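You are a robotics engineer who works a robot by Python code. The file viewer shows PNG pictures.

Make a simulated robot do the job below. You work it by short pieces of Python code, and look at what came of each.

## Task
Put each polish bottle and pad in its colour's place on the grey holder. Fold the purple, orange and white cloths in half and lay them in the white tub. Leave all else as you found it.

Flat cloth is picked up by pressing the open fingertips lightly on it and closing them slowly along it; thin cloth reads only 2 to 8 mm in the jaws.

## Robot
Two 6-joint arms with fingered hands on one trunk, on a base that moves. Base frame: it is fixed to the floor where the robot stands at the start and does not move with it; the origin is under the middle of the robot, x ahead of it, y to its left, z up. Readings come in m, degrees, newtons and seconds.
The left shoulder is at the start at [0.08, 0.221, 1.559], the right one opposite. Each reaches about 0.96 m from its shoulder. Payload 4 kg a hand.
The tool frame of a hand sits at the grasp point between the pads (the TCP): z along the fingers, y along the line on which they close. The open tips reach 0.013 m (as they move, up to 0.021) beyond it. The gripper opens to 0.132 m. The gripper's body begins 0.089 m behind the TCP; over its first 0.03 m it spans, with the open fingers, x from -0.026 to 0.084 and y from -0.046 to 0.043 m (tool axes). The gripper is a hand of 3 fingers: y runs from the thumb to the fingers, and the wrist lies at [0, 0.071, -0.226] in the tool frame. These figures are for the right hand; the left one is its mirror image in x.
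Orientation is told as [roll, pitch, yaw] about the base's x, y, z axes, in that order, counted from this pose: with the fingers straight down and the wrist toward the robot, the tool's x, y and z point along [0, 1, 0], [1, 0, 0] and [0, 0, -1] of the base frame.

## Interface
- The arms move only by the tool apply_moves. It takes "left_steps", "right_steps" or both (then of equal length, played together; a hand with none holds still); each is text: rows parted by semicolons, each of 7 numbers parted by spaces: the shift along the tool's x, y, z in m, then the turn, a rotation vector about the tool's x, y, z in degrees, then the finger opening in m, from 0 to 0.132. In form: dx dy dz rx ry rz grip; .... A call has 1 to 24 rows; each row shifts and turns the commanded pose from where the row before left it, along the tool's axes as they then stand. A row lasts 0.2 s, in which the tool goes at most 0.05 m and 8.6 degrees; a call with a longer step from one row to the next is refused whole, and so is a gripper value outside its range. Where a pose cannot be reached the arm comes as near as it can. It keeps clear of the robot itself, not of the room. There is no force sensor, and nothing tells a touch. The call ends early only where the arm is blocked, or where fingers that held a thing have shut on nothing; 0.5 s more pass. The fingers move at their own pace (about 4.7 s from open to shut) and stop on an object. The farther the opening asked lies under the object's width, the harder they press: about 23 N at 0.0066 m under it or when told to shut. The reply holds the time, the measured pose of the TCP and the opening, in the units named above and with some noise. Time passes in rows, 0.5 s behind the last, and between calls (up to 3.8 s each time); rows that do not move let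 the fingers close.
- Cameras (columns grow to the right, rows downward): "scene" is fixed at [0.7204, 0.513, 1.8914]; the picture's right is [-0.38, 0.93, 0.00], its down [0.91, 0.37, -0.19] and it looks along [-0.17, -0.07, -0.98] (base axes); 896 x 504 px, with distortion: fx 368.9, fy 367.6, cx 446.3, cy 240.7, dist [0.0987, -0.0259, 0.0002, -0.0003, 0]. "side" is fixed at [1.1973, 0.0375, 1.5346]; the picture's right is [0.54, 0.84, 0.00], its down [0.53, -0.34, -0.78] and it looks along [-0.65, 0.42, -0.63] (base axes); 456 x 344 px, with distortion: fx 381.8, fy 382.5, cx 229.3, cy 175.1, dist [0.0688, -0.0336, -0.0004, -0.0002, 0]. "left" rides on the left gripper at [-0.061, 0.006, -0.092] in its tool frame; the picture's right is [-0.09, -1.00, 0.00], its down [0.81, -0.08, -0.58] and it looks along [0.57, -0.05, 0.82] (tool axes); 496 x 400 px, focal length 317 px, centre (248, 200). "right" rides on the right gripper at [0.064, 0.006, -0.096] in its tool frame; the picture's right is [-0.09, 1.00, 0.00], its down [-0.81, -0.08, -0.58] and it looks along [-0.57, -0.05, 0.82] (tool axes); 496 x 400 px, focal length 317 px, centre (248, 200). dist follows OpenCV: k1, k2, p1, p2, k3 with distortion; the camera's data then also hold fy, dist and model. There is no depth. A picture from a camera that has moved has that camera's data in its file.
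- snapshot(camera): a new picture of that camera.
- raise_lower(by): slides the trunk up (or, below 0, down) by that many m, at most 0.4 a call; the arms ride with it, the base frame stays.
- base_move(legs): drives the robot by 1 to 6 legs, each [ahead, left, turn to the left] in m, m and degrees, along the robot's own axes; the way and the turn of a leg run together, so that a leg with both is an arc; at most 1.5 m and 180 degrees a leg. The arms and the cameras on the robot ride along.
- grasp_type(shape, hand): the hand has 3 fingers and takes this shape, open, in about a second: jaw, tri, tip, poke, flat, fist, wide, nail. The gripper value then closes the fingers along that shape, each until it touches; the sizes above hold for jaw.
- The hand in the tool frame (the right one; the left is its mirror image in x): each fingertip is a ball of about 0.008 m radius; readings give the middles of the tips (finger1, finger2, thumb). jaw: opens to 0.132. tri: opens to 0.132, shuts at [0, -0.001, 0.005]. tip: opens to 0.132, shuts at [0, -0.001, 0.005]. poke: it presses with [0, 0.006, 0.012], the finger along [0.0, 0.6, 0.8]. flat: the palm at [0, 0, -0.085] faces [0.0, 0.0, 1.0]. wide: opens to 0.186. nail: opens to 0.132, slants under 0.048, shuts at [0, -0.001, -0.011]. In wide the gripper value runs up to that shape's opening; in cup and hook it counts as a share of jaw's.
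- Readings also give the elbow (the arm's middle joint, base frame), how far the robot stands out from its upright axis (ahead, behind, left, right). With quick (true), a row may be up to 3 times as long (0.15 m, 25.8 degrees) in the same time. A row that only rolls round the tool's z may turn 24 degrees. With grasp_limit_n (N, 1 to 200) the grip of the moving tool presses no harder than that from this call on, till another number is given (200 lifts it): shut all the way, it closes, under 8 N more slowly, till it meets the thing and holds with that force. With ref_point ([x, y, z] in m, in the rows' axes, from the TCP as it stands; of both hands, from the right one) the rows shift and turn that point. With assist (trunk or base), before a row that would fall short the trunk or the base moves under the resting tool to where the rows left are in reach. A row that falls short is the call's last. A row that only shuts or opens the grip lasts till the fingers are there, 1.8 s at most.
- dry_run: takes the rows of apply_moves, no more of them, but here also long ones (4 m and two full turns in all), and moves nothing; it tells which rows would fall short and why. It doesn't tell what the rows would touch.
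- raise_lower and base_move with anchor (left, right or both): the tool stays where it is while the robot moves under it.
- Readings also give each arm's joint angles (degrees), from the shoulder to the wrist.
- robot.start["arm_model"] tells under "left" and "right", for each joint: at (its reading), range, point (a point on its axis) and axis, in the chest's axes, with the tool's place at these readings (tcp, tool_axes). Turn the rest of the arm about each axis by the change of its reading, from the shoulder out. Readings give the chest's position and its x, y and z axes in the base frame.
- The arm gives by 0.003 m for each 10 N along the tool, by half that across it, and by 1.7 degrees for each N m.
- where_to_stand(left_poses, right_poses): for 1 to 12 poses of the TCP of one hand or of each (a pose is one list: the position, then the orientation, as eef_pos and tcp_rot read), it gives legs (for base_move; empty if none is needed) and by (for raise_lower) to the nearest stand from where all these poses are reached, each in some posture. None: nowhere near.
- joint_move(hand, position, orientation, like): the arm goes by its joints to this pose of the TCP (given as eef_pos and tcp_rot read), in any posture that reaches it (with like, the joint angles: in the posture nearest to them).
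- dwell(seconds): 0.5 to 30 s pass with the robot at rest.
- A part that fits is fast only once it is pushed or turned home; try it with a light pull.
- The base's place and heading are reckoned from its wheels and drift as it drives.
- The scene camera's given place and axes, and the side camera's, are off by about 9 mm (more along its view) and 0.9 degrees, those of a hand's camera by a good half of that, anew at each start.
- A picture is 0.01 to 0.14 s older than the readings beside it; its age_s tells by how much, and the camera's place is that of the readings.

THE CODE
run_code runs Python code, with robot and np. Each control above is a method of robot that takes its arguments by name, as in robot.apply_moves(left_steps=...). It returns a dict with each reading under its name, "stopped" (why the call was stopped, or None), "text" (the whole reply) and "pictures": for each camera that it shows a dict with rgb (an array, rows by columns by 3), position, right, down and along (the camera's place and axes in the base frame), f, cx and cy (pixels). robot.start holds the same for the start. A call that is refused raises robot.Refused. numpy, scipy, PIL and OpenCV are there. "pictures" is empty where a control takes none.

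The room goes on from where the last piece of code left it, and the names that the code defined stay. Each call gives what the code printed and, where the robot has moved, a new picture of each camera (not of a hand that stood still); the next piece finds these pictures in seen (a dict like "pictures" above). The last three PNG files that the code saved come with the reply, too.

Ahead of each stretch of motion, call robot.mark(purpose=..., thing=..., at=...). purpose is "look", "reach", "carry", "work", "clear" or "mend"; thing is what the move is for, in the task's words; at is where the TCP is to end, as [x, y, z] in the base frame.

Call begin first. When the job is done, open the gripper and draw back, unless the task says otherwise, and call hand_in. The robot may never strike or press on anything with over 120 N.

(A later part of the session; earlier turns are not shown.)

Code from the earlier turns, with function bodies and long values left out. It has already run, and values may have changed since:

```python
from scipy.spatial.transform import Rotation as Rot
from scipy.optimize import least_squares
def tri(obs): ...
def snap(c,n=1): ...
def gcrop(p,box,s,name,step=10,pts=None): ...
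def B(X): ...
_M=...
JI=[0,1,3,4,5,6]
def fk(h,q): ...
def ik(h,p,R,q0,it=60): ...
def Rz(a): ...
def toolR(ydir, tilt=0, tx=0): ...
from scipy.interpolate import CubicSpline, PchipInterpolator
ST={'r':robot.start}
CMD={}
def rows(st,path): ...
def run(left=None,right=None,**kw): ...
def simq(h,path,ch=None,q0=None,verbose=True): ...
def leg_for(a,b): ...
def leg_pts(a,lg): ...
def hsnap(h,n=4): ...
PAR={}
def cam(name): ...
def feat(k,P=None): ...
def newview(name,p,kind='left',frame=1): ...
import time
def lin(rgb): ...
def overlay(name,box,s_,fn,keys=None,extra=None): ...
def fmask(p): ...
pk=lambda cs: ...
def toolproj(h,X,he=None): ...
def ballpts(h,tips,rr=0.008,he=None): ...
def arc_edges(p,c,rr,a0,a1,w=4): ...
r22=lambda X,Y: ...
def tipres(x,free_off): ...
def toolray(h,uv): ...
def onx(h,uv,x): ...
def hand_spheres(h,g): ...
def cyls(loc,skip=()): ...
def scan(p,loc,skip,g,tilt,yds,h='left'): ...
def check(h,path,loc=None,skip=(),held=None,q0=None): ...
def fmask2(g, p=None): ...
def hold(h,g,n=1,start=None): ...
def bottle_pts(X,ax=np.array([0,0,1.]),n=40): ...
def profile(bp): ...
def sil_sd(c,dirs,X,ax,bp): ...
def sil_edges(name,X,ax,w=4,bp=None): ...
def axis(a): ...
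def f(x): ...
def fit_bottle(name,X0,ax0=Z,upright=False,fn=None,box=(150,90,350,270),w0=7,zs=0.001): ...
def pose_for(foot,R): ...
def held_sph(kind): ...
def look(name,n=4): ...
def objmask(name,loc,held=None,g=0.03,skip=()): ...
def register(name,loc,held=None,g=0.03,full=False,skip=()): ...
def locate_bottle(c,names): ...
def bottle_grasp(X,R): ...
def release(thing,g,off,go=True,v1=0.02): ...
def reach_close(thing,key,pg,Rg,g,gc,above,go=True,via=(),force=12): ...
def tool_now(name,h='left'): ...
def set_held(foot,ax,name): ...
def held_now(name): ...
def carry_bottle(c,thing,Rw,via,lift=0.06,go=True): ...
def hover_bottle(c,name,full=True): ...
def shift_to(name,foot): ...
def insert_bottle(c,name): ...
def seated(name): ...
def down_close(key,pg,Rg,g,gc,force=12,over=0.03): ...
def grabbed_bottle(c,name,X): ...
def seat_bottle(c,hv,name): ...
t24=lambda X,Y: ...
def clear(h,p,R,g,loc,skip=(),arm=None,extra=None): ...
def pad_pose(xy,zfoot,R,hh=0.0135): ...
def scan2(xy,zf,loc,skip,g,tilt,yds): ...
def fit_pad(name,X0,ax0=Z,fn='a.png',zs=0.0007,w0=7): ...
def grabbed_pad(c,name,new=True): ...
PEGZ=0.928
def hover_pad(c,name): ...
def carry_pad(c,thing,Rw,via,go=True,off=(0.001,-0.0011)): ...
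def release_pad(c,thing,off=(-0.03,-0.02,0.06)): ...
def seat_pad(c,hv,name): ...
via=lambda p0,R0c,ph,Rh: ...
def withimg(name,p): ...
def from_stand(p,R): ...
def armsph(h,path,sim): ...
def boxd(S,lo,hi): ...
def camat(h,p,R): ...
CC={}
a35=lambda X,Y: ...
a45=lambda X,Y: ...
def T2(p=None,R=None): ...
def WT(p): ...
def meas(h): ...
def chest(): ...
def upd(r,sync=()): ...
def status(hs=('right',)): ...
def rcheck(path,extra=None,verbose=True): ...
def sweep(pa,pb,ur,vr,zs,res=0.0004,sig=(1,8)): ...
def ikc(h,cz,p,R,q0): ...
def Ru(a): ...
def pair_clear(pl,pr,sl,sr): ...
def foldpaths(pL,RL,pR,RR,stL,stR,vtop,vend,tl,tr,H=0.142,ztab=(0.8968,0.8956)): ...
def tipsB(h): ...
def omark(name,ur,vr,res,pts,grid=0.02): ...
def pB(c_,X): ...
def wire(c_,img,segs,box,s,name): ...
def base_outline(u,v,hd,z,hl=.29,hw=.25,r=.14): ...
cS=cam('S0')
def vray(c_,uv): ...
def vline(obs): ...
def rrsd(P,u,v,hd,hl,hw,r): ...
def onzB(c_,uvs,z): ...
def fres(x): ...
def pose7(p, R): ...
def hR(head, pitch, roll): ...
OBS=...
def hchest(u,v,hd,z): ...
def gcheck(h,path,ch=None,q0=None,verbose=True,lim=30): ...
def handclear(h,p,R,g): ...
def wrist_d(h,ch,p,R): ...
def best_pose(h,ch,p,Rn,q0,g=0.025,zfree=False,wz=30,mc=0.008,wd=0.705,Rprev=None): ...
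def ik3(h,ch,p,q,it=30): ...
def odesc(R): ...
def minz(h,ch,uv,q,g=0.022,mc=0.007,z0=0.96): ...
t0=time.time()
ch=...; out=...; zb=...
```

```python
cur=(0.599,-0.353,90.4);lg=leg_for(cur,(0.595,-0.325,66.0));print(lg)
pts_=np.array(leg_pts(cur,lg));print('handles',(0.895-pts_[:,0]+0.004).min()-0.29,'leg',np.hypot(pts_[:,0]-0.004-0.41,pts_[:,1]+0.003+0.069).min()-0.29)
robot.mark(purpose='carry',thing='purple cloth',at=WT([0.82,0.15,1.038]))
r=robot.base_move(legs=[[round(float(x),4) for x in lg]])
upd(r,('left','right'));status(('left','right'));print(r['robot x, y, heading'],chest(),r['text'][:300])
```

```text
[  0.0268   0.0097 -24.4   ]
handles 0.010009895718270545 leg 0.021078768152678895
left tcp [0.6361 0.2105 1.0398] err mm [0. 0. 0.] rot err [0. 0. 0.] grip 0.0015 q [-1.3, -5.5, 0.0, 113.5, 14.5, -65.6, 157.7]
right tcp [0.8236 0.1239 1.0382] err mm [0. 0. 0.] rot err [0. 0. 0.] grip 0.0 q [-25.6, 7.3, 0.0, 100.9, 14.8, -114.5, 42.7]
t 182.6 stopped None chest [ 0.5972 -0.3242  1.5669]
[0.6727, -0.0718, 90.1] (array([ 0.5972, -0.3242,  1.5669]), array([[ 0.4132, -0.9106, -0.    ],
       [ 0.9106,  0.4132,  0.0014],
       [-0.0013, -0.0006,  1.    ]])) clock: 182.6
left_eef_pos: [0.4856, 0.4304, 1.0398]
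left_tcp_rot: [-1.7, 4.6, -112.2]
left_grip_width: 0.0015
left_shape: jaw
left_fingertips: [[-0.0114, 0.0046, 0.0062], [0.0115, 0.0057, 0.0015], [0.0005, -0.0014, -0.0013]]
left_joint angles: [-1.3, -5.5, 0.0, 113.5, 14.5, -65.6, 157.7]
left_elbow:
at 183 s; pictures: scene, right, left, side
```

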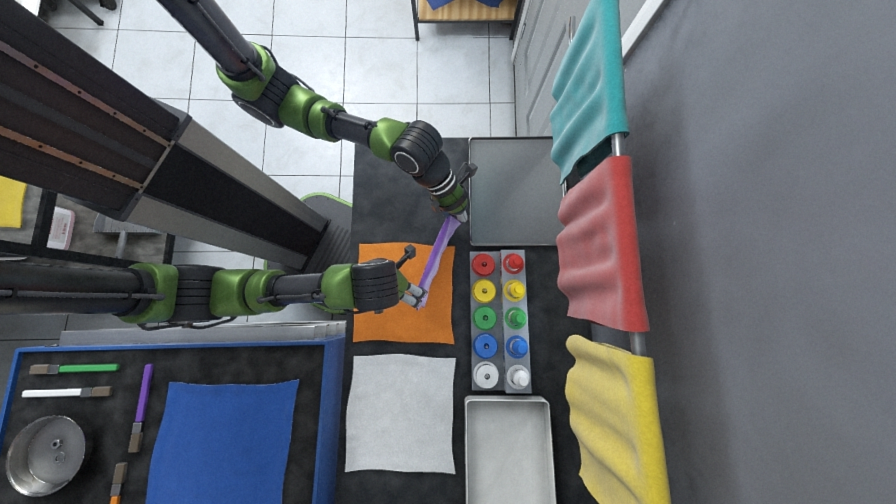

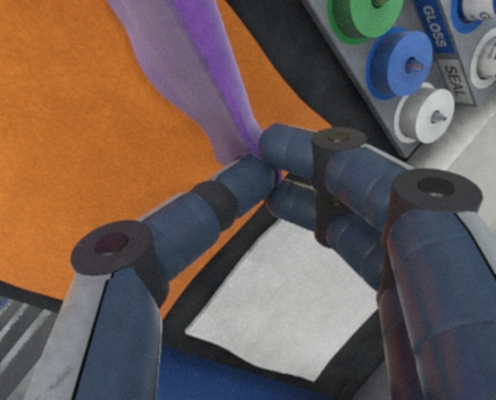

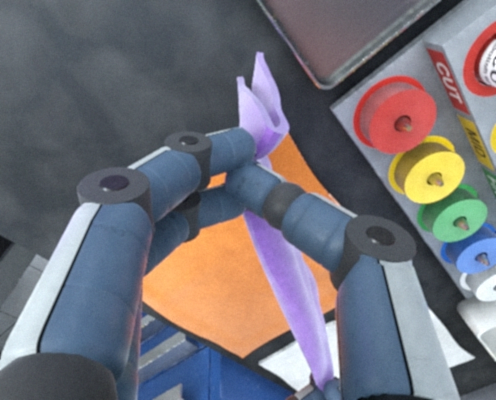

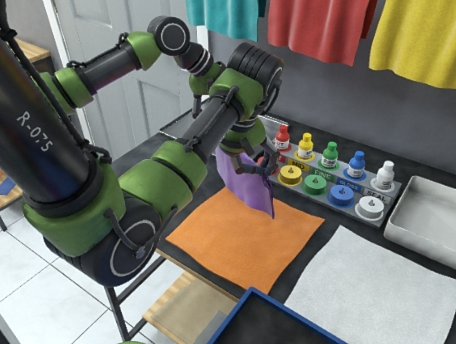

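```python
L48=hsnap('left',3);R13=hsnap('right',3)
newview('L48',L48,'left',2);newview('R13',R13,'right',2)
print(PAR['fr2']); print(CC); print([k for k in PAR if not k.startswith('v_')]); print(PEGZ)
gcrop(L48,(310,40,496,320),4,'a.png',10)
gcrop(R13,(150,0,496,400),3,'b.png',20)
```

```text
[array([ 0.0258, -0.0048, -0.0342]), array([0., 0., 0.]), array([0.02, 0.02, 0.04])]
{'pu_nl': array([ 0.3848, -0.0434,  0.8865]), 'pu_nr': array([ 0.6392, -0.046 ,  0.8865]), 'pu_fl': array([0.3865, 0.2213, 0.8865]), 'pu_fr': array([0.6461, 0.2176, 0.8865]), 'or_nl': array([ 0.6772, -0.04  ,  0.8865]), 'or_nr': array([ 0.9346, -0.0419,  0.8865]), 'or_fl': array([0.6814, 0.2218, 0.8865]), 'or_fr': array([0.9409, 0.2206, 0.8865]), 'wh_nl': array([ 0.9702, -0.0382,  0.8865]), 'wh_nr': array([ 1.2275, -0.0394,  0.8865]), 'wh_fl': array([0.9753, 0.2245, 0.8865]), 'wh_fr': array([1.2338, 0.223 , 0.8865])}
['he_left', 'he_right', 'he_scene', 'he_side', 'fr0', 'fr1', 'holder', 'rad', 'zs', 'p_red', 'b_red', 'p_yel', 'b_yel', 'p_grn', 'b_grn', 'p_blu', 'b_blu', 'p_wht', 'b_wht', 'c_punl', 'c_punr', 'c_pufl', 'c_pufr', 'c_ornl', 'c_ornr', 'c_orfl', 'c_orfr', 'c_whnl', 'c_whnr', 'c_whfl', 'c_whfr', 't_nl', 't_fl', 'fr2', 'q_red']
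0.928
at 184 s; pictures: a.png, b.png
```

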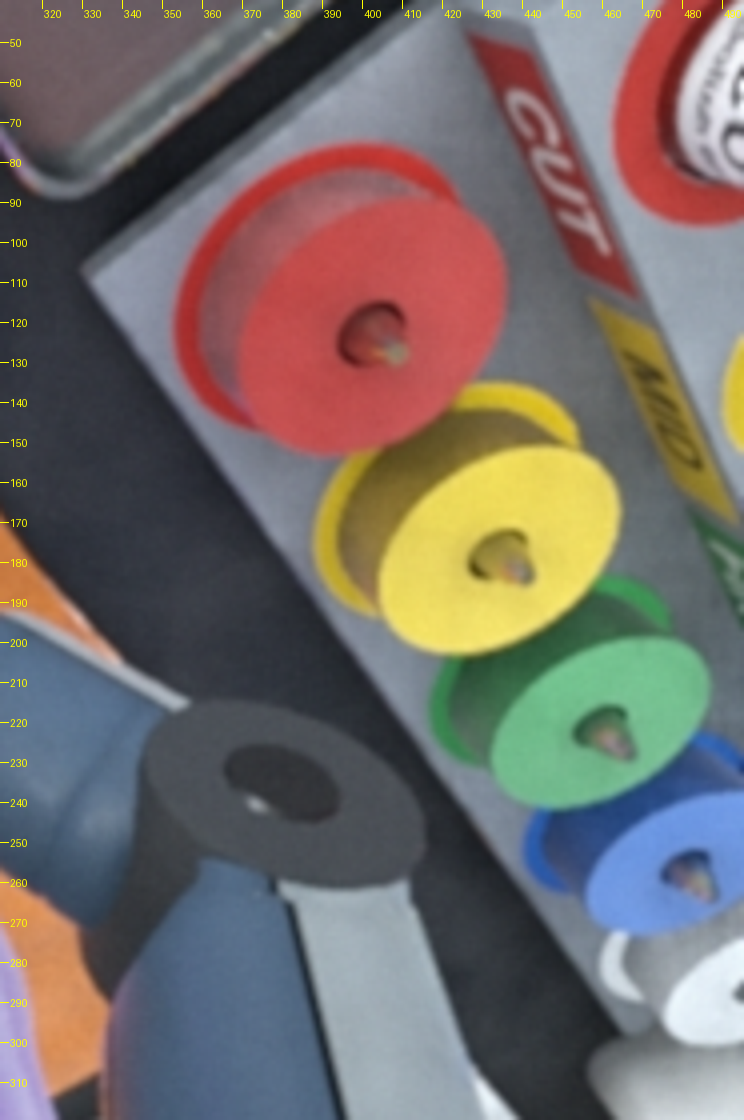

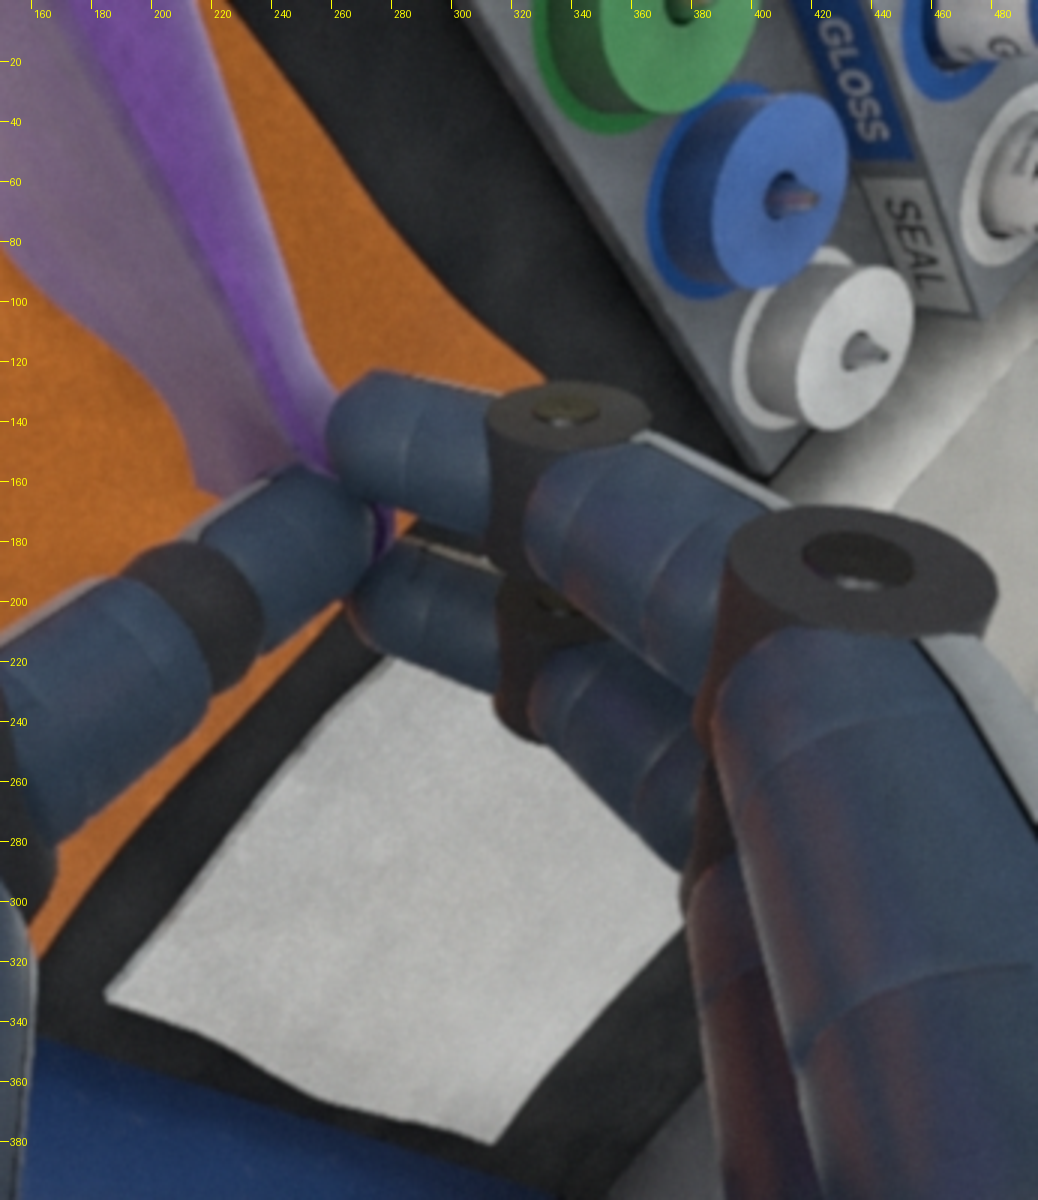

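```python
def padtop(c_): p=feat('d_'+c_)[0].copy();p[2]=0.9145;return p
def pegtop(c_): p=feat('d_'+c_)[0].copy();p[2]=0.928;return p
OB=[('L48',pegtop('red'),(408,127.5)),('L48',pegtop('yel'),(439,182)),('L48',pegtop('grn'),(464.5,226.5)),('L48',pegtop('blu'),(485,261)),
    ('R13',pegtop('blu'),(420.5,66)),('R13',pegtop('wht'),(443.5,118)),('R13',CC['wh_nl'],(184.3,331)),('R13',CC['wh_nr'],(314.5,381))]
f_old=PAR['fr2'][0].copy();print(f_old)
def dres(x):
    PAR['fr2'][0]=f_old+x;return np.concatenate([pB(cam(n_),X)[0]-uv for n_,X,uv in OB])
print(dres(np.zeros(3)).round(1))
so=least_squares(dres,np.zeros(3),x_scale=0.01);print(so.x,so.fun.round(1));PAR['fr2'][0]=f_old.copy()
```

```text
[ 0.0258 -0.0048 -0.0342]
[ -2.9  -8.6   1.   -4.9   2.9  -3.7   4.5  -1.2   5.9 -13.    7.2  -9.9   1.4  -1.2   1.5  -5. ]
[-0.0055  0.002   0.0154] [-2.5 -1.4 -0.3  1.5  0.4  2.1  1.   4.   3.8 -2.9  4.4 -0.8 -1.8  3.2 -2.6 -0.1]
at 184 s; pictures: none, as the robot has not moved
```

```python
OB2=OB+[('L48',np.r_[feat('d_'+c_)[0][:2],-1],uv) for c_,uv in(('red',(402.5,122.8)),('yel',(434,178)),('grn',(459.5,222.3)),('blu',(481,257.5)))]+[('R13',np.r_[feat('d_'+c_)[0][:2],-1],uv) for c_,uv in(('blu',(410.5,65)),('wht',(435.5,117)))]
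def dres2(x):
    PAR['fr2'][0]=f_old+x[:3];o=[]
    for n_,X,uv in OB2:
        X=X.copy()
        if X[2]==0.928: X[2]=x[3]
        elif X[2]<0: X[2]=x[4]
        o.append(pB(cam(n_),X)[0]-uv)
    return np.concatenate(o)
so=least_squares(dres2,[0,0,0,.928,.915],x_scale=0.01);print(so.x,so.fun.round(1))
f_new=f_old+so.x[:3];PAR['fr2'][0]=f_new.copy()
upd(ST['r'],('left','right'));status(('left','right'));print(chest())
S7=snap('scene',4)
segs=[(base_outline(*chest()[0][:2],np.degrees(np.arctan2(chest()[1][1,0],chest()[1][0,0])),0.26,.2236,.2238,.114),(255,255,0))]
wire(cS,S7['rgb'],segs,(230,170,390,340),6,'a.png')
segs=[([[1.061,.245,.933],[1.368,.245,.933],[1.368,.444,.933],[1.061,.444,.933],[1.061,.245,.933]],(255,0,0)),([CC['wh_nl'],CC['wh_nr'],CC['wh_fr'],CC['wh_fl'],CC['wh_nl']],(0,0,255)),([CC['or_nl'],CC['or_nr'],CC['or_fr'],CC['or_fl'],CC['or_nl']],(0,0,255))]
wire(cam('R13'),R13['rgb'],segs,(0,0,496,400),2,'b.png');wire(cam('L48'),L48['rgb'],segs,(0,0,496,400),2,'c.png')
```

```text
[-0.0112 -0.001   0.021   0.9211  0.9128] [-0.5 -1.8  0.2 -0.2 -0.2 -0.3 -0.4  1.3  0.3  0.2  0.4  0.6  1.9  3.  -1.2  0.3 -0.1 -0.8 -0.1 -0.8 -0.5 -1.1 -1.5 -0.5  2.4  0.8  1.   0.2]
left tcp [0.6267 0.2077 1.0398] err mm [0. 0. 0.] rot err [0. 0. 0.] grip 0.0015 q [-1.3, -5.5, 0.0, 113.5, 14.5, -65.6, 157.7]
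right tcp [0.816  0.125  1.0382] err mm [0. 0. 0.] rot err [0. 0. 0.] grip 0.0 q [-25.6, 7.3, 0.0, 100.9, 14.8, -114.5, 42.7]
t 182.6 stopped None chest [ 0.5991 -0.3278  1.5669]
(array([ 0.5991, -0.3278,  1.5669]), array([[ 0.394 , -0.9191, -0.    ],
       [ 0.9191,  0.394 ,  0.0014],
       [-0.0013, -0.0006,  1.    ]]))
at 184 s; pictures: a.png, b.png, c.png
```

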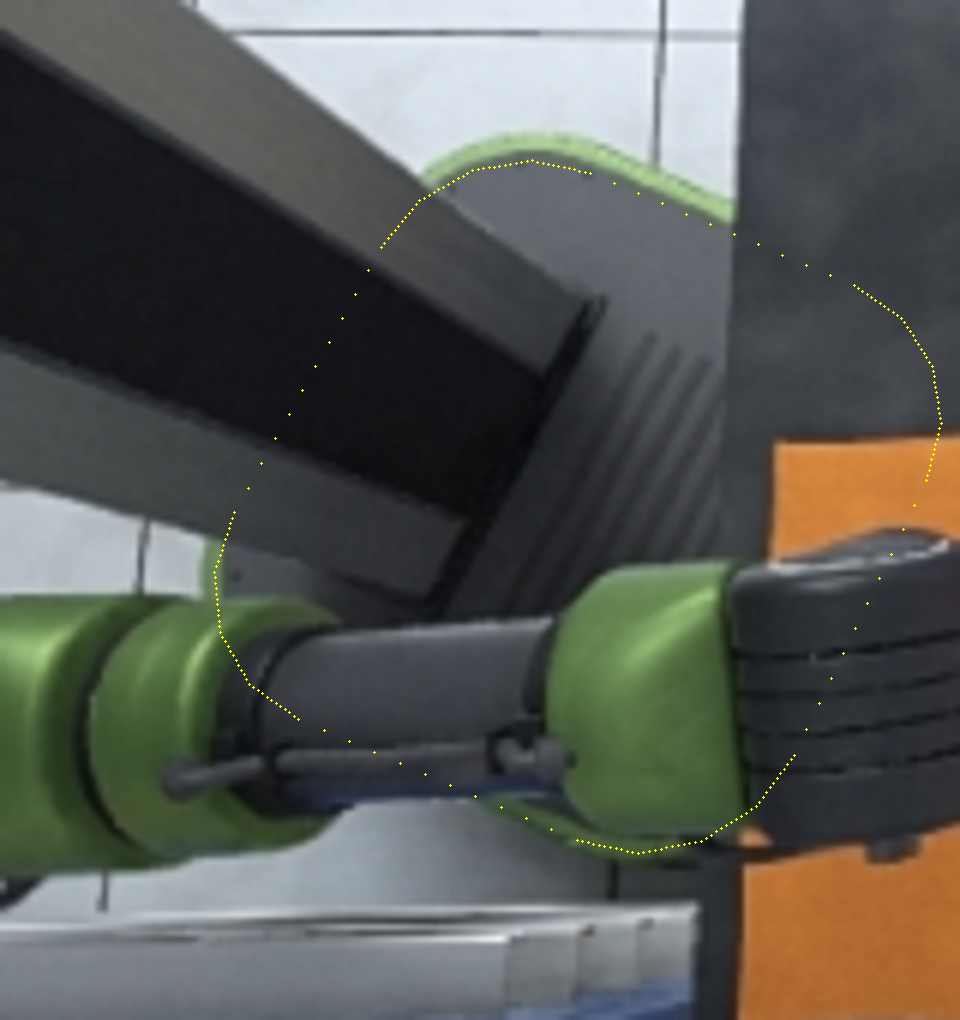

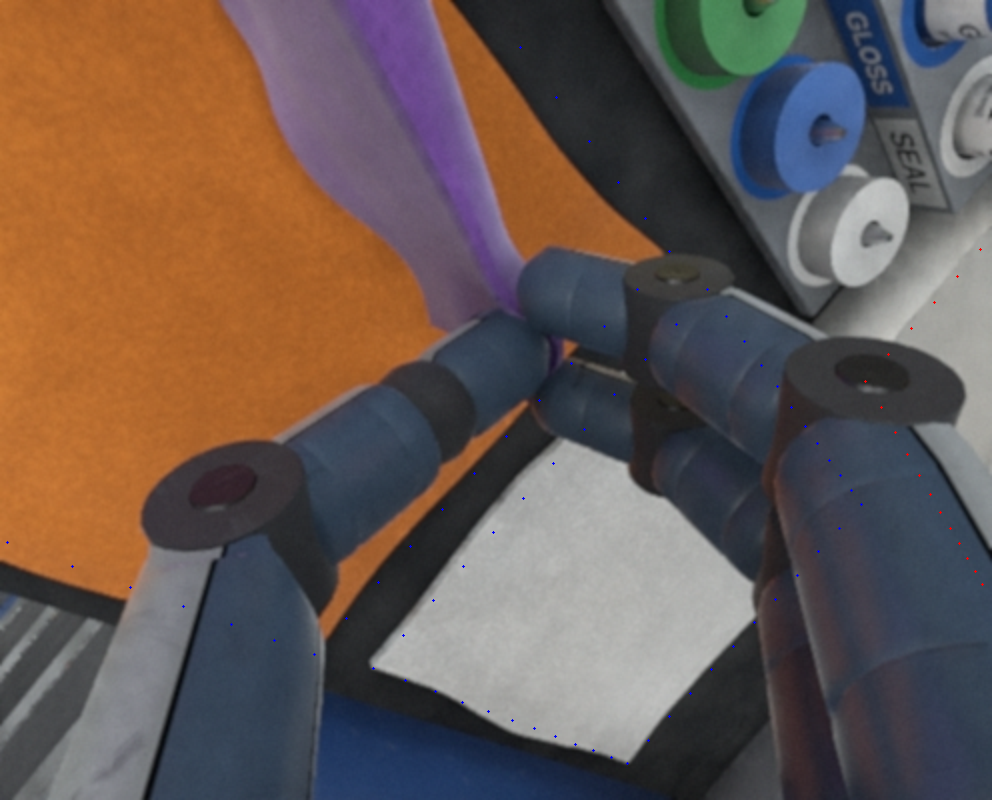

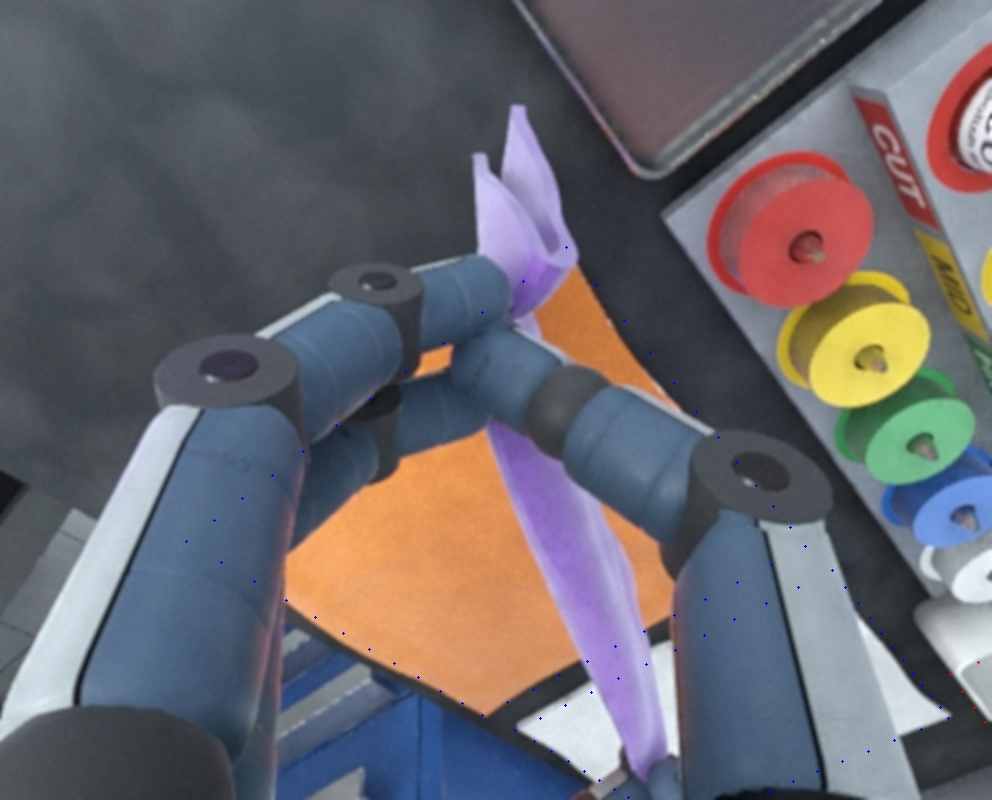

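```python
c0,Rc0=chest();CZ=1.28
def chz(z): c_,R_=chest();return np.r_[c_[:2],z],R_
def pose_w(h,cz,p,w,q0=None):
    q,er,R=ik3(h,chz(cz),p,[(-30 if h=='left' else 10),55,0,50,*w]);return R,q,er
def show(h,cz,p,R,q0,g=0.0):
    sim,o=gcheck(h,[(np.array(p),R,g)],chz(cz),q0,verbose=False)
    print(h,cz,np.round(p,3),sim[0][0][JI].round(),'er %.4f'%sim[1][0],odesc(R),{k:v[0] for k,v in o.items() if v[0]<35});return sim[0][0]
UL,UR=1.116,1.321
RLe,qLe,e1=pose_w('left',CZ,(UL,0.298,0.94),(10,-34,164));RRe,qRe,e2=pose_w('right',CZ,(UR,0.298,0.944),(-33,-79,-52))
show('left',CZ,(UL,0.298,0.94),RLe,qLe,0.012);show('right',CZ,(UR,0.298,0.944),RRe,qRe,0.012)
for w in((20,-22,164),(20,-26,164),(30,-24,160)):
    R,q,e=pose_w('left',CZ,(UL,0.40,1.025),w);print(round(e,4),end=' ');show('left',CZ,(UL,0.40,1.025),R,q)
for w in((0,-60,-30),(-15,-60,-35),(-15,-65,-35),(-25,-60,-40)):
    R,q,e=pose_w('right',CZ,(UR,0.40,1.025),w);print(round(e,4),end=' ');show('right',CZ,(UR,0.40,1.025),R,q)
for vA,zA in((0.25,1.16),(0.27,1.2)):
  for w in((15,-55,160),(25,-50,155)):
    R,q,e=pose_w('left',CZ,(UL-0.02,vA,zA),w);q=show('left',CZ,(UL-0.02,vA,zA),R,q);q=show('left',1.42,(UL-0.02,vA,zA),R,q);show('left',1.567,(UL-0.02,vA,zA),R,q)
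  for w in((0,-100,-20),(-10,-95,-20)):
    R,q,e=pose_w('right',CZ,(UR-0.02,vA,zA),w);q=show('right',CZ,(UR-0.02,vA,zA),R,q);show('right',1.567,(UR-0.02,vA,zA),R,q)
```

```text
left 1.28 [1.116 0.298 0.94 ] [-32.  56.  43.  10. -34. 164.] er 0.0000 tilt 25 zhead 37 xhead -63 xel -5 {'pads': 23.6, 'tubL': 4.1, 'tubN': 9.2}
right 1.28 [1.321 0.298 0.944] [ 10.  54.  49. -33. -79. -52.] er 0.0000 tilt 45 zhead 61 xhead -157 xel -38 {'cab': 25.2, 'wall': 31.6, 'tubR': 17.1, 'tubN': 4.4}
0.0752 left 1.28 [1.116 0.4   1.025] [-25.  64.  32.  25. -17. 158.] er 0.0000 tilt 41 zhead 31 xhead -55 xel 4 {'towel': 24.8}
0.082 left 1.28 [1.116 0.4   1.025] [-25.  67.  27.  28. -19. 156.] er 0.0000 tilt 38 zhead 29 xhead -56 xel 4 {'towel': 20.4}
0.1727 left 1.28 [1.116 0.4   1.025] [-23.  61.  35.  50. -15. 138.] er 0.0000 tilt 47 zhead 24 xhead -58 xel 9 {'towel': 27.5}
0.0 right 1.28 [1.321 0.4   1.025] [ 13.  64.  33.   0. -60. -30.] er 0.0000 tilt 74 zhead 73 xhead 169 xel -17 {}
0.0 right 1.28 [1.321 0.4   1.025] [ 11.  65.  32. -15. -60. -35.] er 0.0000 tilt 68 zhead 72 xhead 177 xel -33 {}
0.0153 right 1.28 [1.321 0.4   1.025] [ 10.  70.  24. -16. -61. -34.] er 0.0000 tilt 65 zhead 71 xhead 178 xel -31 {}
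0.029 right 1.28 [1.321 0.4   1.025] [  9.  65.  32. -25. -59. -39.] er 0.0000 tilt 65 zhead 70 xhead -173 xel -44 {'wall': 29.6}
left 1.28 [1.096 0.25  1.16 ] [-32.  52.  81.  15. -55. 160.] er 0.0000 tilt 40 zhead 31 xhead -70 xel -9 {}
left 1.42 [1.096 0.25  1.16 ] [-32.  41.  77.  19. -40. 154.] er 0.0000 tilt 40 zhead 31 xhead -70 xel -9 {}
left 1.567 [1.096 0.25  1.16 ] [-32.  36.  61.  36. -21. 135.] er 0.0000 tilt 40 zhead 31 xhead -70 xel -9 {}
left 1.28 [1.096 0.25  1.16 ] [-30.  49.  83.  25. -50. 155.] er 0.0000 tilt 46 zhead 24 xhead -73 xel -7 {}
left 1.42 [1.096 0.25  1.16 ] [-30.  38.  78.  34. -36. 143.] er 0.0000 tilt 46 zhead 24 xhead -73 xel -7 {}
left 1.567 [1.096 0.25  1.16 ] [-30.  34.  60.  65. -21. 108.] er 0.0000 tilt 46 zhead 24 xhead -73 xel -7 {}
right 1.28 [1.301 0.25  1.16 ] [  17.   47.   91.    0. -100.  -20.] er 0.0000 tilt 77 zhead 63 xhead 156 xel -12 {'cab': -13.7}
right 1.567 [1.301 0.25  1.16 ] [ 17.  29.  71.   0. -62. -20.] er 0.0000 tilt 77 zhead 63 xhead 156 xel -12 {}
right 1.28 [1.301 0.25  1.16 ] [ 14.  44.  94. -10. -95. -20.] er 0.0000 tilt 80 zhead 57 xhead 151 xel -20 {'cab': -27.7}
right 1.567 [1.301 0.25  1.16 ] [ 14.  27.  72. -12. -57. -13.] er 0.0000 tilt 80 zhead 57 xhead 151 xel -20 {}
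left 1.28 [1.096 0.27  1.2  ] [-31.  56.  79.  15. -55. 160.] er 0.0000 tilt 42 zhead 32 xhead -68 xel -9 {}
left 1.42 [1.096 0.27  1.2  ] [-31.  44.  77.  19. -41. 154.] er 0.0000 tilt 42 zhead 32 xhead -68 xel -9 {}
left 1.567 [1.096 0.27  1.2  ] [-31.  37.  64.  33. -23. 138.] er 0.0000 tilt 42 zhead 32 xhead -68 xel -9 {}
left 1.28 [1.096 0.27  1.2  ] [-29.  53.  81.  25. -50. 155.] er 0.0000 tilt 48 zhead 25 xhead -72 xel -7 {}
left 1.42 [1.096 0.27  1.2  ] [-29.  42.  78.  33. -37. 144.] er 0.0000 tilt 48 zhead 25 xhead -72 xel -7 {}
left 1.567 [1.096 0.27  1.2  ] [-29.  36.  63.  60. -22. 114.] er 0.0000 tilt 48 zhead 25 xhead -72 xel -7 {}
right 1.28 [1.301 0.27  1.2  ] [  16.   52.   88.    0. -100.  -20.] er 0.0000 tilt 78 zhead 63 xhead 156 xel -13 {'cab': 13.6}
right 1.567 [1.301 0.27  1.2  ] [ 16.  31.  73.   0. -65. -20.] er 0.0000 tilt 78 zhead 63 xhead 156 xel -13 {}
right 1.28 [1.301 0.27  1.2  ] [ 13.  49.  90. -10. -95. -20.] er 0.0000 tilt 82 zhead 58 xhead 151 xel -20 {'cab': -2.1}
right 1.567 [1.301 0.27  1.2  ] [ 13.  29.  73. -12. -59. -13.] er 0.0000 tilt 82 zhead 58 xhead 151 xel -20 {}
at 184 s; pictures: none, as the robot has not moved
```

```python
from scipy.spatial.transform import RotationSpline
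def ease(n,a=3.5,b=4.0):
    w=np.minimum(1,np.minimum((np.arange(n)+0.7)/a,(n-np.arange(n)-0.3)/b));w=np.cumsum(w);return w/w[-1]
def two(keys,n,ts=None,g=0.0,start=None,a=3.5,b=4.0):
    """keys: (pL,RL,pR,RR); the gap between the hands is interpolated on its own"""
    st=start or (CMD['left'][0],CMD['left'][1],CMD['right'][0],CMD['right'][1])
    K=[st]+list(keys);PLk=np.array([k[0] for k in K],float);PRk=np.array([k[2] for k in K],float)
    M=(PLk+PRk)/2;Dv=PRk-PLk;Ln=np.linalg.norm(Dv,axis=1)
    if ts is None: ts=np.r_[0,np.cumsum(np.linalg.norm(np.diff(M,axis=0),axis=1))]
    ts=np.array(ts,float);ts/=ts[-1];t=ease(n,a,b)
    I=(lambda Y: PchipInterpolator(ts,Y,axis=0)(t)) if len(K)>2 else (lambda Y: np.array([Y[0]+(Y[1]-Y[0])*x for x in t]))
    m=I(M);d=I(Dv);d=d/np.linalg.norm(d,axis=1)[:,None]*np.interp(t,ts,Ln)[:,None]
    o=[]
    for j,s in((1,-.5),(3,.5)):
        R0_=K[0][j];rv=np.array([Rot.from_matrix(k[j]@R0_.T).as_rotvec() for k in K]);rr=I(rv)
        o.append([(m[i]+s*d[i],Rot.from_rotvec(rr[i]).as_matrix()@R0_,g) for i in range(n)])
    return o
def endof(pl,pr): return (pl[-1][0],pl[-1][1],pr[-1][0],pr[-1][1])
def chk2(pl,pr,cz=None,qs=(None,None),lim=30):
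    ch=None if cz is None else chz(cz)
    sl,_=gcheck('left',pl,ch,qs[0],lim=lim);sr,_=gcheck('right',pr,ch,qs[1],lim=lim);print('   pair',pair_clear(pl,pr,sl,sr),'step',[round(float(np.linalg.norm(np.diff([x[0] for x in p_],axis=0),axis=1).max()),3) for p_ in(pl,pr)] if len(pl)>1 else '')
    return sl[0][-1],sr[0][-1]
CZ=1.30;GAP=float(np.linalg.norm(CMD['left'][0]-CMD['right'][0]));print(GAP)
UL=1.117;UR=UL+GAP-0.001
pAl=np.array([UL-0.012,0.285,1.18]);pAr=pAl+[GAP,0,0]
RAl,qAl,e=pose_w('left',CZ,pAl,(14,-50,161));RAr,qAr,e2=pose_w('right',CZ,pAr,(-3,-98,-24));print(e,e2,odesc(RAl),odesc(RAr))
pTl=np.array([UL,0.39,1.035]);pTr=np.array([UR,0.39,1.035])
RTl,qTl,e=pose_w('left',CZ,pTl,(18,-19,163));RTr,qTr,e2=pose_w('right',CZ,pTr,(-10,-61,-33));print(e,e2,odesc(RTl),odesc(RTr),qTl,qTr)
pEl=np.array([UL,0.298,0.943]);pEr=np.array([UR,0.298,0.946])
REl,qEl,e=pose_w('left',CZ,pEl,(8,-32,164));REr,qEr,e2=pose_w('right',CZ,pEr,(-33,-77,-52));print(e,e2,odesc(REl),odesc(REr),qEl,qEr)
def mixR(A,Bq,t): return Rot.from_rotvec(Rot.from_matrix(Bq@A.T).as_rotvec()*t).as_matrix()@A
mid=(CMD['left'][0]+CMD['right'][0])/2;mA=(pAl+pAr)/2;mv=mid+(mA-mid)*0.4+[0,-0.02,0.035];dv=Rz(-13)@np.array([GAP/2,0,0])
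c1=two([(mv-dv,mixR(CMD['left'][1],RAl,.4),mv+dv,mixR(CMD['right'][1],RAr,.45)),(pAl,RAl,pAr,RAr)],20)
qs=chk2(*c1)
for z in(1.48,1.39,CZ): qs=chk2(c1[0][-1:],c1[1][-1:],z,qs)
c2=two([(np.array([UL-0.004,0.355,1.125]),mixR(RAl,RTl,.6),np.array([UR-0.004,0.355,1.125]),mixR(RAr,RTr,.6)),(pTl,RTl,pTr,RTr)],12,start=endof(*c1))
qs=chk2(*c2,CZ,qs)
c3=two([(np.array([UL,0.375,1.005]),mixR(RTl,REl,.2),np.array([UR,0.375,1.005]),mixR(RTr,REr,.25)),(np.array([UL,0.335,0.962]),mixR(RTl,REl,.65),np.array([UR,0.335,0.963]),mixR(RTr,REr,.7)),(pEl,REl,pEr,REr)],14,start=endof(*c2))
qs=chk2(*c3,CZ,qs)
```

```text
0.20661093872300174
2.4715122106164433e-07 6.88481513872932e-07 tilt 41 zhead 33 xhead -66 xel -8 tilt 73 zhead 64 xhead 159 xel -16
3.2302386465458088e-06 1.9901846230625058e-06 tilt 39 zhead 33 xhead -55 xel 1 tilt 71 zhead 72 xhead 172 xel -28 [-26.2195  62.937    0.      33.7195  18.     -19.     163.    ] [ 11.8645  60.5203   0.      38.4194 -10.     -61.     -33.    ]
8.260811749672e-06 4.583224644999329e-06 tilt 23 zhead 41 xhead -64 xel -6 tilt 43 zhead 62 xhead -155 xel -37 [-32.4376  58.2993   0.      35.8243   8.     -32.     164.    ] [ 10.5903  55.3761   0.      43.3532 -33.     -77.     -52.    ]
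left rows 20 max err 0.0000 qmin [-31.  -5.  54.   9. -66. 137.] qmax [ -2.  41. 114.  35. -19. 167.] max dq 7.4 end [-31.  41.  54.  35. -19. 137.]
   {}
right rows 20 max err 0.0121 qmin [ -25.    8.   63.   -6. -115.  -22.] qmax [ 16.  37. 107.  14. -65.  42.] max dq 6.3 end [ 16.  37.  63.  -3. -65. -22.]
   {}
   pair (np.float64(79.9), 19) step [0.031, 0.034]
left rows 1 max err 0.0000 qmin [-31.  43.  66.  21. -30. 151.] qmax [-31.  43.  66.  21. -30. 151.] max dq 0 end [-31.  43.  66.  21. -30. 151.]
   {}
right rows 1 max err 0.0000 qmin [ 16.  39.  73.  -3. -78. -23.] qmax [ 16.  39.  73.  -3. -78. -23.] max dq 0 end [ 16.  39.  73.  -3. -78. -23.]
   {}
   pair (np.float64(79.9), 0) step 
left rows 1 max err 0.0000 qmin [-31.  48.  72.  16. -41. 158.] qmax [-31.  48.  72.  16. -41. 158.] max dq 0 end [-31.  48.  72.  16. -41. 158.]
   {}
right rows 1 max err 0.0000 qmin [ 16.  45.  79.  -3. -89. -24.] qmax [ 16.  45.  79.  -3. -89. -24.] max dq 0 end [ 16.  45.  79.  -3. -89. -24.]
   {}
   pair (np.float64(79.9), 0) step 
left rows 1 max err 0.0000 qmin [-31.  55.  74.  14. -50. 161.] qmax [-31.  55.  74.  14. -50. 161.] max dq 0 end [-31.  55.  74.  14. -50. 161.]
   {}
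right rows 1 max err 0.0000 qmin [ 16.  53.  80.  -3. -98. -24.] qmax [ 16.  53.  80.  -3. -98. -24.] max dq 0 end [ 16.  53.  80.  -3. -98. -24.]
   {}
   pair (np.float64(79.9), 0) step 
left rows 12 max err 0.0000 qmin [-31.  56.  34.  14. -49. 161.] qmax [-26.  63.  73.  18. -19. 165.] max dq 4.6 end [-26.  63.  34.  18. -19. 163.]
   {'towel': (-4.6, 7)}
right rows 12 max err 0.0000 qmin [ 12.  53.  38. -10. -97. -33.] qmax [ 16.  61.  79.  -3. -61. -24.] max dq 5.0 end [ 12.  61.  38. -10. -61. -33.]
   {}
   pair (np.float64(80.8), 0) step [0.022, 0.022]
left rows 14 max err 0.0000 qmin [-32.  58.  32.   8. -32. 161.] qmax [-26.  63.  36.  18. -19. 164.] max dq 1.9 end [-32.  58.  36.   8. -32. 164.]
   {'towel': (27.6, 0), 'bottles': (25.6, 5), 'tubL': (12.0, 13), 'tubN': (14.0, 13)}
right rows 14 max err 0.0000 qmin [ 11.  55.  36. -33. -77. -52.] qmax [ 12.  61.  43. -10. -61. -33.] max dq 2.3 end [ 11.  55.  43. -33. -77. -52.]
   {'wall': (29.9, 13), 'tubR': (19.4, 13), 'tubN': (9.4, 13)}
   pair (np.float64(49.9), 13) step [0.013, 0.013]
at 184 s; pictures: none, as the robot has not moved
```

```python
c1=two([(mv-dv,mixR(CMD['left'][1],RAl,.45),mv+dv,mixR(CMD['right'][1],RAr,.62)),(pAl,RAl,pAr,RAr)],20)
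sl,_=gcheck('left',c1[0]);sr,_=gcheck('right',c1[1]);print(sl[0][:,6].round(),sr[0][:,5].round())
assert max(sl[1].max(),sr[1].max())<2e-3
robot.mark(purpose='carry',thing='purple cloth',at=WT(pAr))
r=run(left=c1[0],right=c1[1])
assert not r['stopped']
dz=CZ-chest()[0][2];print(dz)
r=robot.raise_lower(by=round(float(dz),4),anchor='both');ST['r']=r;status(('left','right'))
```

```text
left rows 20 max err 0.0000 qmin [-31.  -5.  54.  11. -65. 137.] qmax [ -2.  41. 114.  35. -19. 165.] max dq 7.5 end [-31.  41.  54.  35. -19. 137.]
   {}
right rows 20 max err 0.0000 qmin [ -25.    6.   63.   -9. -115.  -22.] qmax [ 16.  37. 110.  14. -65.  41.] max dq 6.7 end [ 16.  37.  63.  -3. -65. -22.]
   {}
[158. 159. 160. 161. 163. 164. 164. 165. 165. 165. 164. 163. 162. 160. 158. 154. 149. 144. 139. 137.] [-114. -115. -114. -113. -111. -109. -106. -103. -100.  -97.  -93.  -90.  -86.  -82.  -79.  -75.  -71.  -68.  -66.  -65.]
left tcp [1.1064 0.2853 1.1792] err mm [ 1.4  0.3 -0.8] rot err [0.07 0.06 0.  ] grip 0.0012 q [-31.4, 39.8, 0.0, 57.2, 32.4, -19.7, 139.1]
right tcp [1.3122 0.2852 1.1791] err mm [ 0.6  0.2 -0.9] rot err [-0.01  0.01 -0.18] grip 0.0 q [15.9, 35.3, 0.0, 66.2, -3.2, -66.2, -22.2]
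t 189.6 stopped None chest [ 0.6031 -0.3258  1.5669]
-0.2668999999999999
left tcp [1.1056 0.2849 1.1805] err mm [ 0.6 -0.1  0.5] rot err [0.07 0.06 0.  ] grip 0.0012 q [-31.4, 54.5, 0.0, 76.1, 13.4, -51.1, 161.5]
right tcp [1.3127 0.2852 1.1799] err mm [ 1.1  0.2 -0.1] rot err [-0.03  0.05 -0.08] grip 0.0 q [15.9, 52.2, 0.0, 82.3, -2.9, -99.2, -24.0]
t 194.4 stopped None chest [ 0.6028 -0.3261  1.3018]
at 195 s; pictures: scene, right, left, side
```

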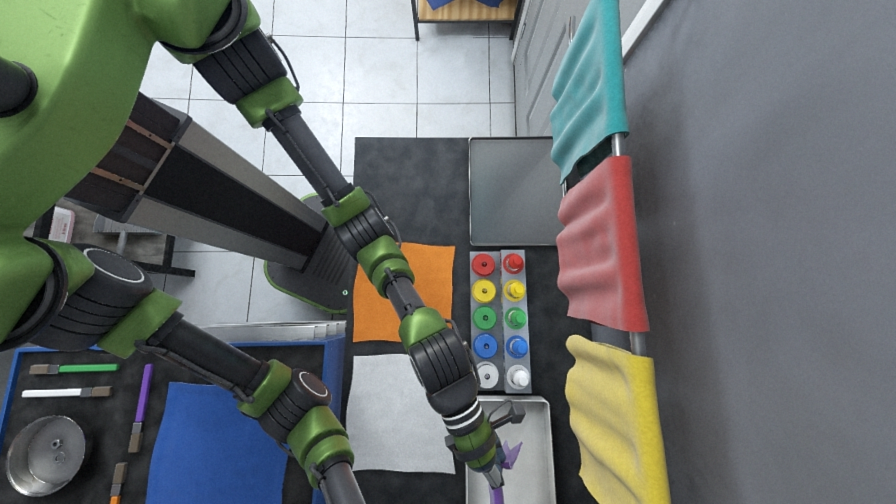

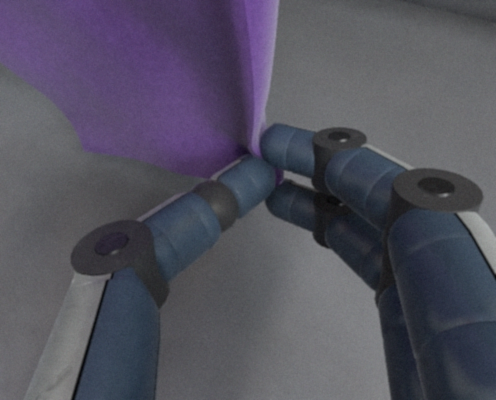

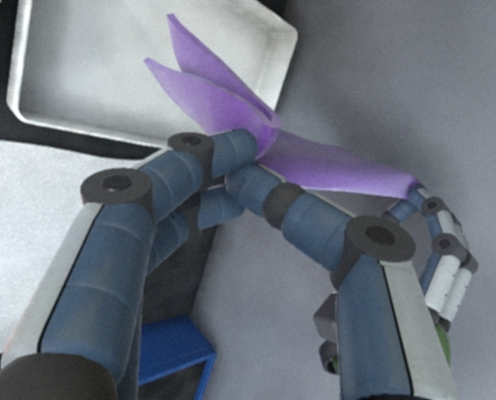

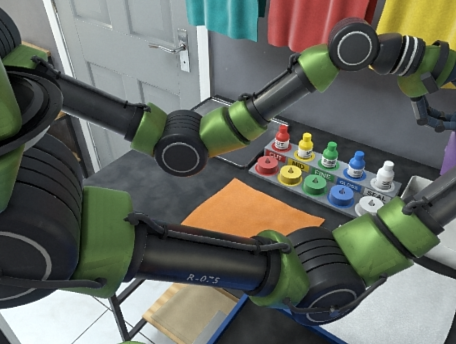

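```python
L49=hsnap('left',3);newview('L49',L49,'left',2);S8=snap('scene',4)
TUB=[([[1.061,.245,.933],[1.368,.245,.933],[1.368,.444,.933],[1.061,.444,.933],[1.061,.245,.933]],(255,0,0))]
wire(cam('L49'),L49['rgb'],TUB,(0,0,340,220),3.5,'a.png')
gcrop(S8,(440,380,570,504),7,'b.png',10)
for a_,b_ in(((171,14),(522,441.5)),((146,59),(504,440))):
    X,e=tri([(cam('L49'),a_),(cS,b_)]);print(B(X),e)
print(onzB(cam('L49'),[(9,105),(20,112),(298,30),(290,22),(17,0),(150,146)],0.933).round(3))
```

```text
[1.1046 0.3491 1.0883] [0.001 0.001]
[1.1227 0.3255 1.0262] [0.0034 0.0034]
[[1.061 0.26  0.933]
 [1.069 0.256 0.933]
 [1.364 0.451 0.933]
 [1.345 0.453 0.933]
 [1.057 0.341 0.933]
 [1.193 0.25  0.933]]
at 195 s; pictures: a.png, b.png
```

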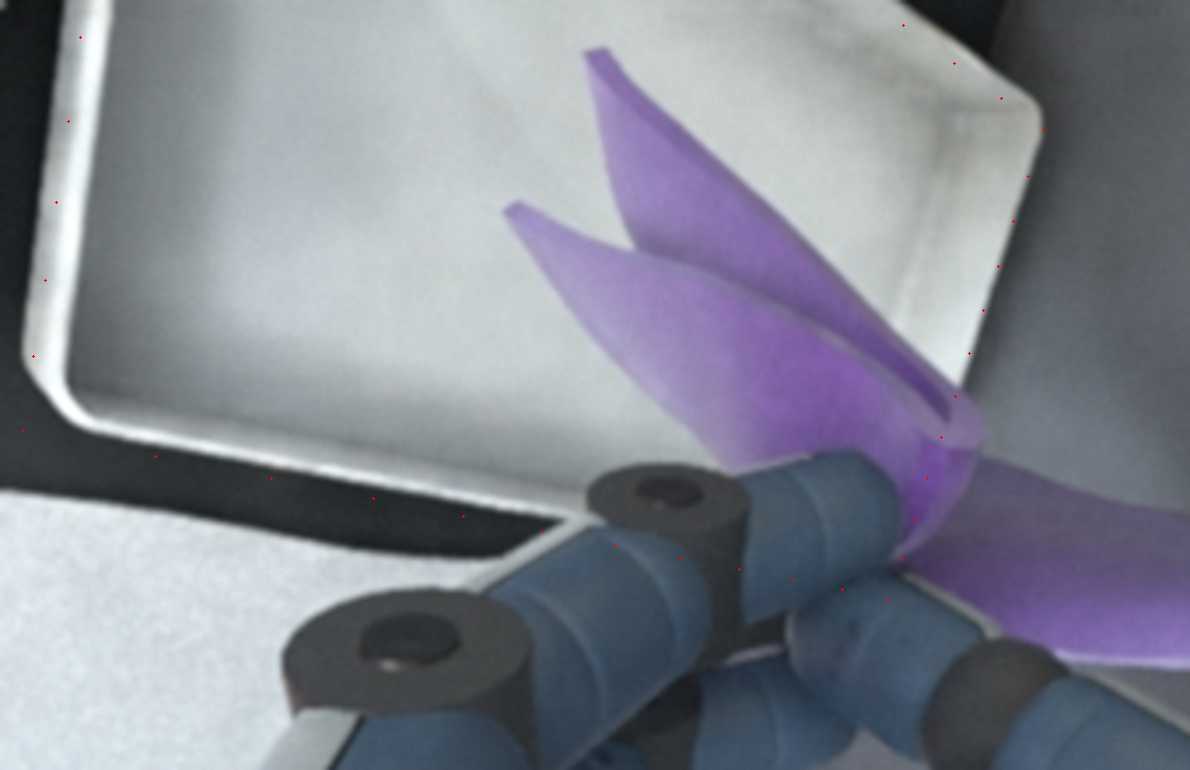

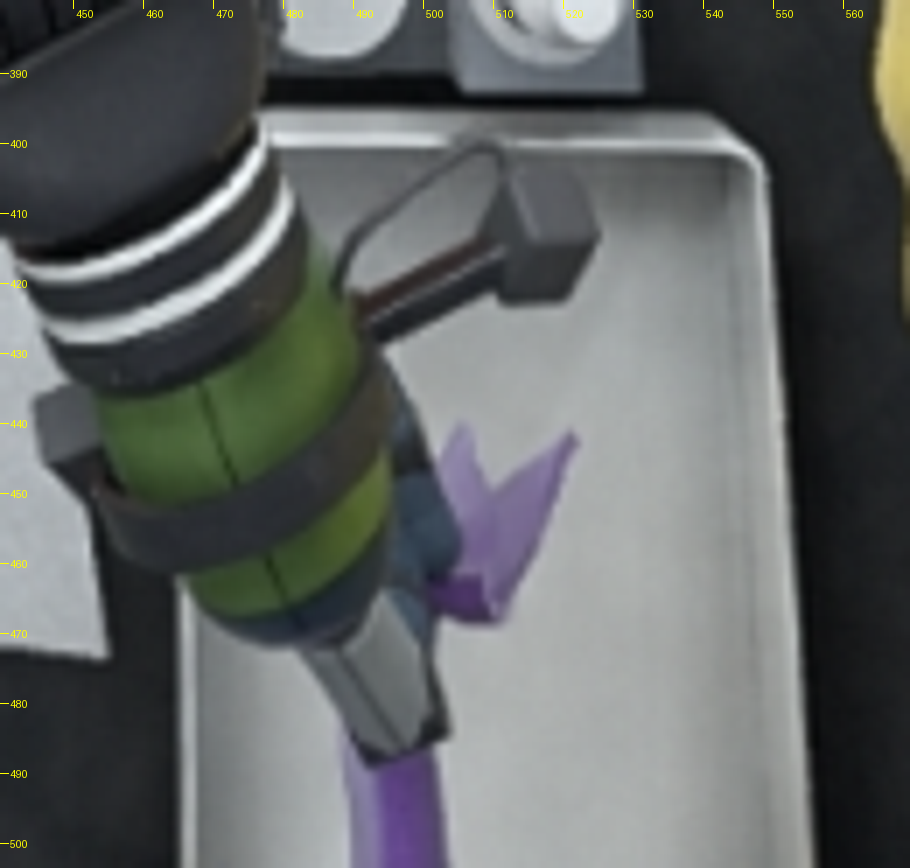

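```python
UL=1.119;UR=UL+GAP-0.001
pTl=np.array([UL,0.38,1.035]);pTr=np.array([UR,0.385,1.035]);pEl=np.array([UL,0.299,0.942]);pEr=np.array([UR,0.299,0.946])
RTl,qTl,e=pose_w('left',1.302,pTl,(18,-17,165));print(e,odesc(RTl),qTl)
c2=two([(np.array([UL-0.004,0.338,1.105]),mixR(RAl,RTl,.6),np.array([UR-0.004,0.34,1.105]),mixR(RAr,RTr,.6)),(pTl,RTl,pTr,RTr)],11,b=3)
qs=chk2(*c2)
c3=two([(np.array([UL,0.368,1.005]),mixR(RTl,REl,.1),np.array([UR,0.372,1.005]),mixR(RTr,REr,.25)),(np.array([UL,0.333,0.962]),mixR(RTl,REl,.55),np.array([UR,0.335,0.963]),mixR(RTr,REr,.7)),(pEl,REl,pEr,REr)],13,start=endof(*c2),a=1.5)
qs=chk2(*c3,None,qs)
o=robot.dry_run(left_steps='; '.join(rows(CMD['left'],c2[0]+c3[0])),right_steps='; '.join(rows(CMD['right'],c2[1]+c3[1])));print(o['text'])
```

```text
4.839400212313746e-06 tilt 44 zhead 32 xhead -55 xel 3 [-26.667   56.1019   0.      44.2039  18.     -17.     165.    ]
left rows 11 max err 0.0000 qmin [-31.  54.  44.  13. -50. 161.] qmax [-27.  56.  74.  18. -17. 167.] max dq 4.4 end [-27.  56.  44.  18. -17. 165.]
   {'towel': (19.4, 7)}
right rows 11 max err 0.0000 qmin [ 12.  52.  42. -10. -98. -34.] qmax [ 16.  59.  81.  -3. -63. -24.] max dq 5.6 end [ 12.  59.  42. -10. -63. -34.]
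   {}
   pair (np.float64(80.8), 0) step [0.021, 0.022]
left rows 13 max err 0.0000 qmin [-32.  55.  37.   8. -32. 164.] qmax [-27.  58.  44.  18. -16. 165.] max dq 2.3 end [-32.  58.  37.   8. -32. 164.]
   {'bottles': (26.5, 4), 'tubL': (12.7, 12), 'tubN': (14.3, 12)}
right rows 13 max err 0.0000 qmin [ 11.  55.  38. -33. -77. -52.] qmax [ 12.  59.  44. -11. -63. -34.] max dq 2.3 end [ 11.  55.  44. -33. -77. -52.]
   {'wall': (27.9, 12), 'tubR': (17.7, 12), 'tubN': (9.7, 12)}
   pair (np.float64(50.3), 12) step [0.012, 0.012]
every row is in reach
left fingertips at the last pose, as now bent (base frame): [[0.892, 0.716, 0.936], [0.908, 0.698, 0.937], [0.903, 0.71, 0.942]]
right fingertips at the last pose, as now bent (base frame): [[1.079, 0.79, 0.937], [1.091, 0.804, 0.952], [1.094, 0.791, 0.942]]
at 195 s; pictures: scene, side
```

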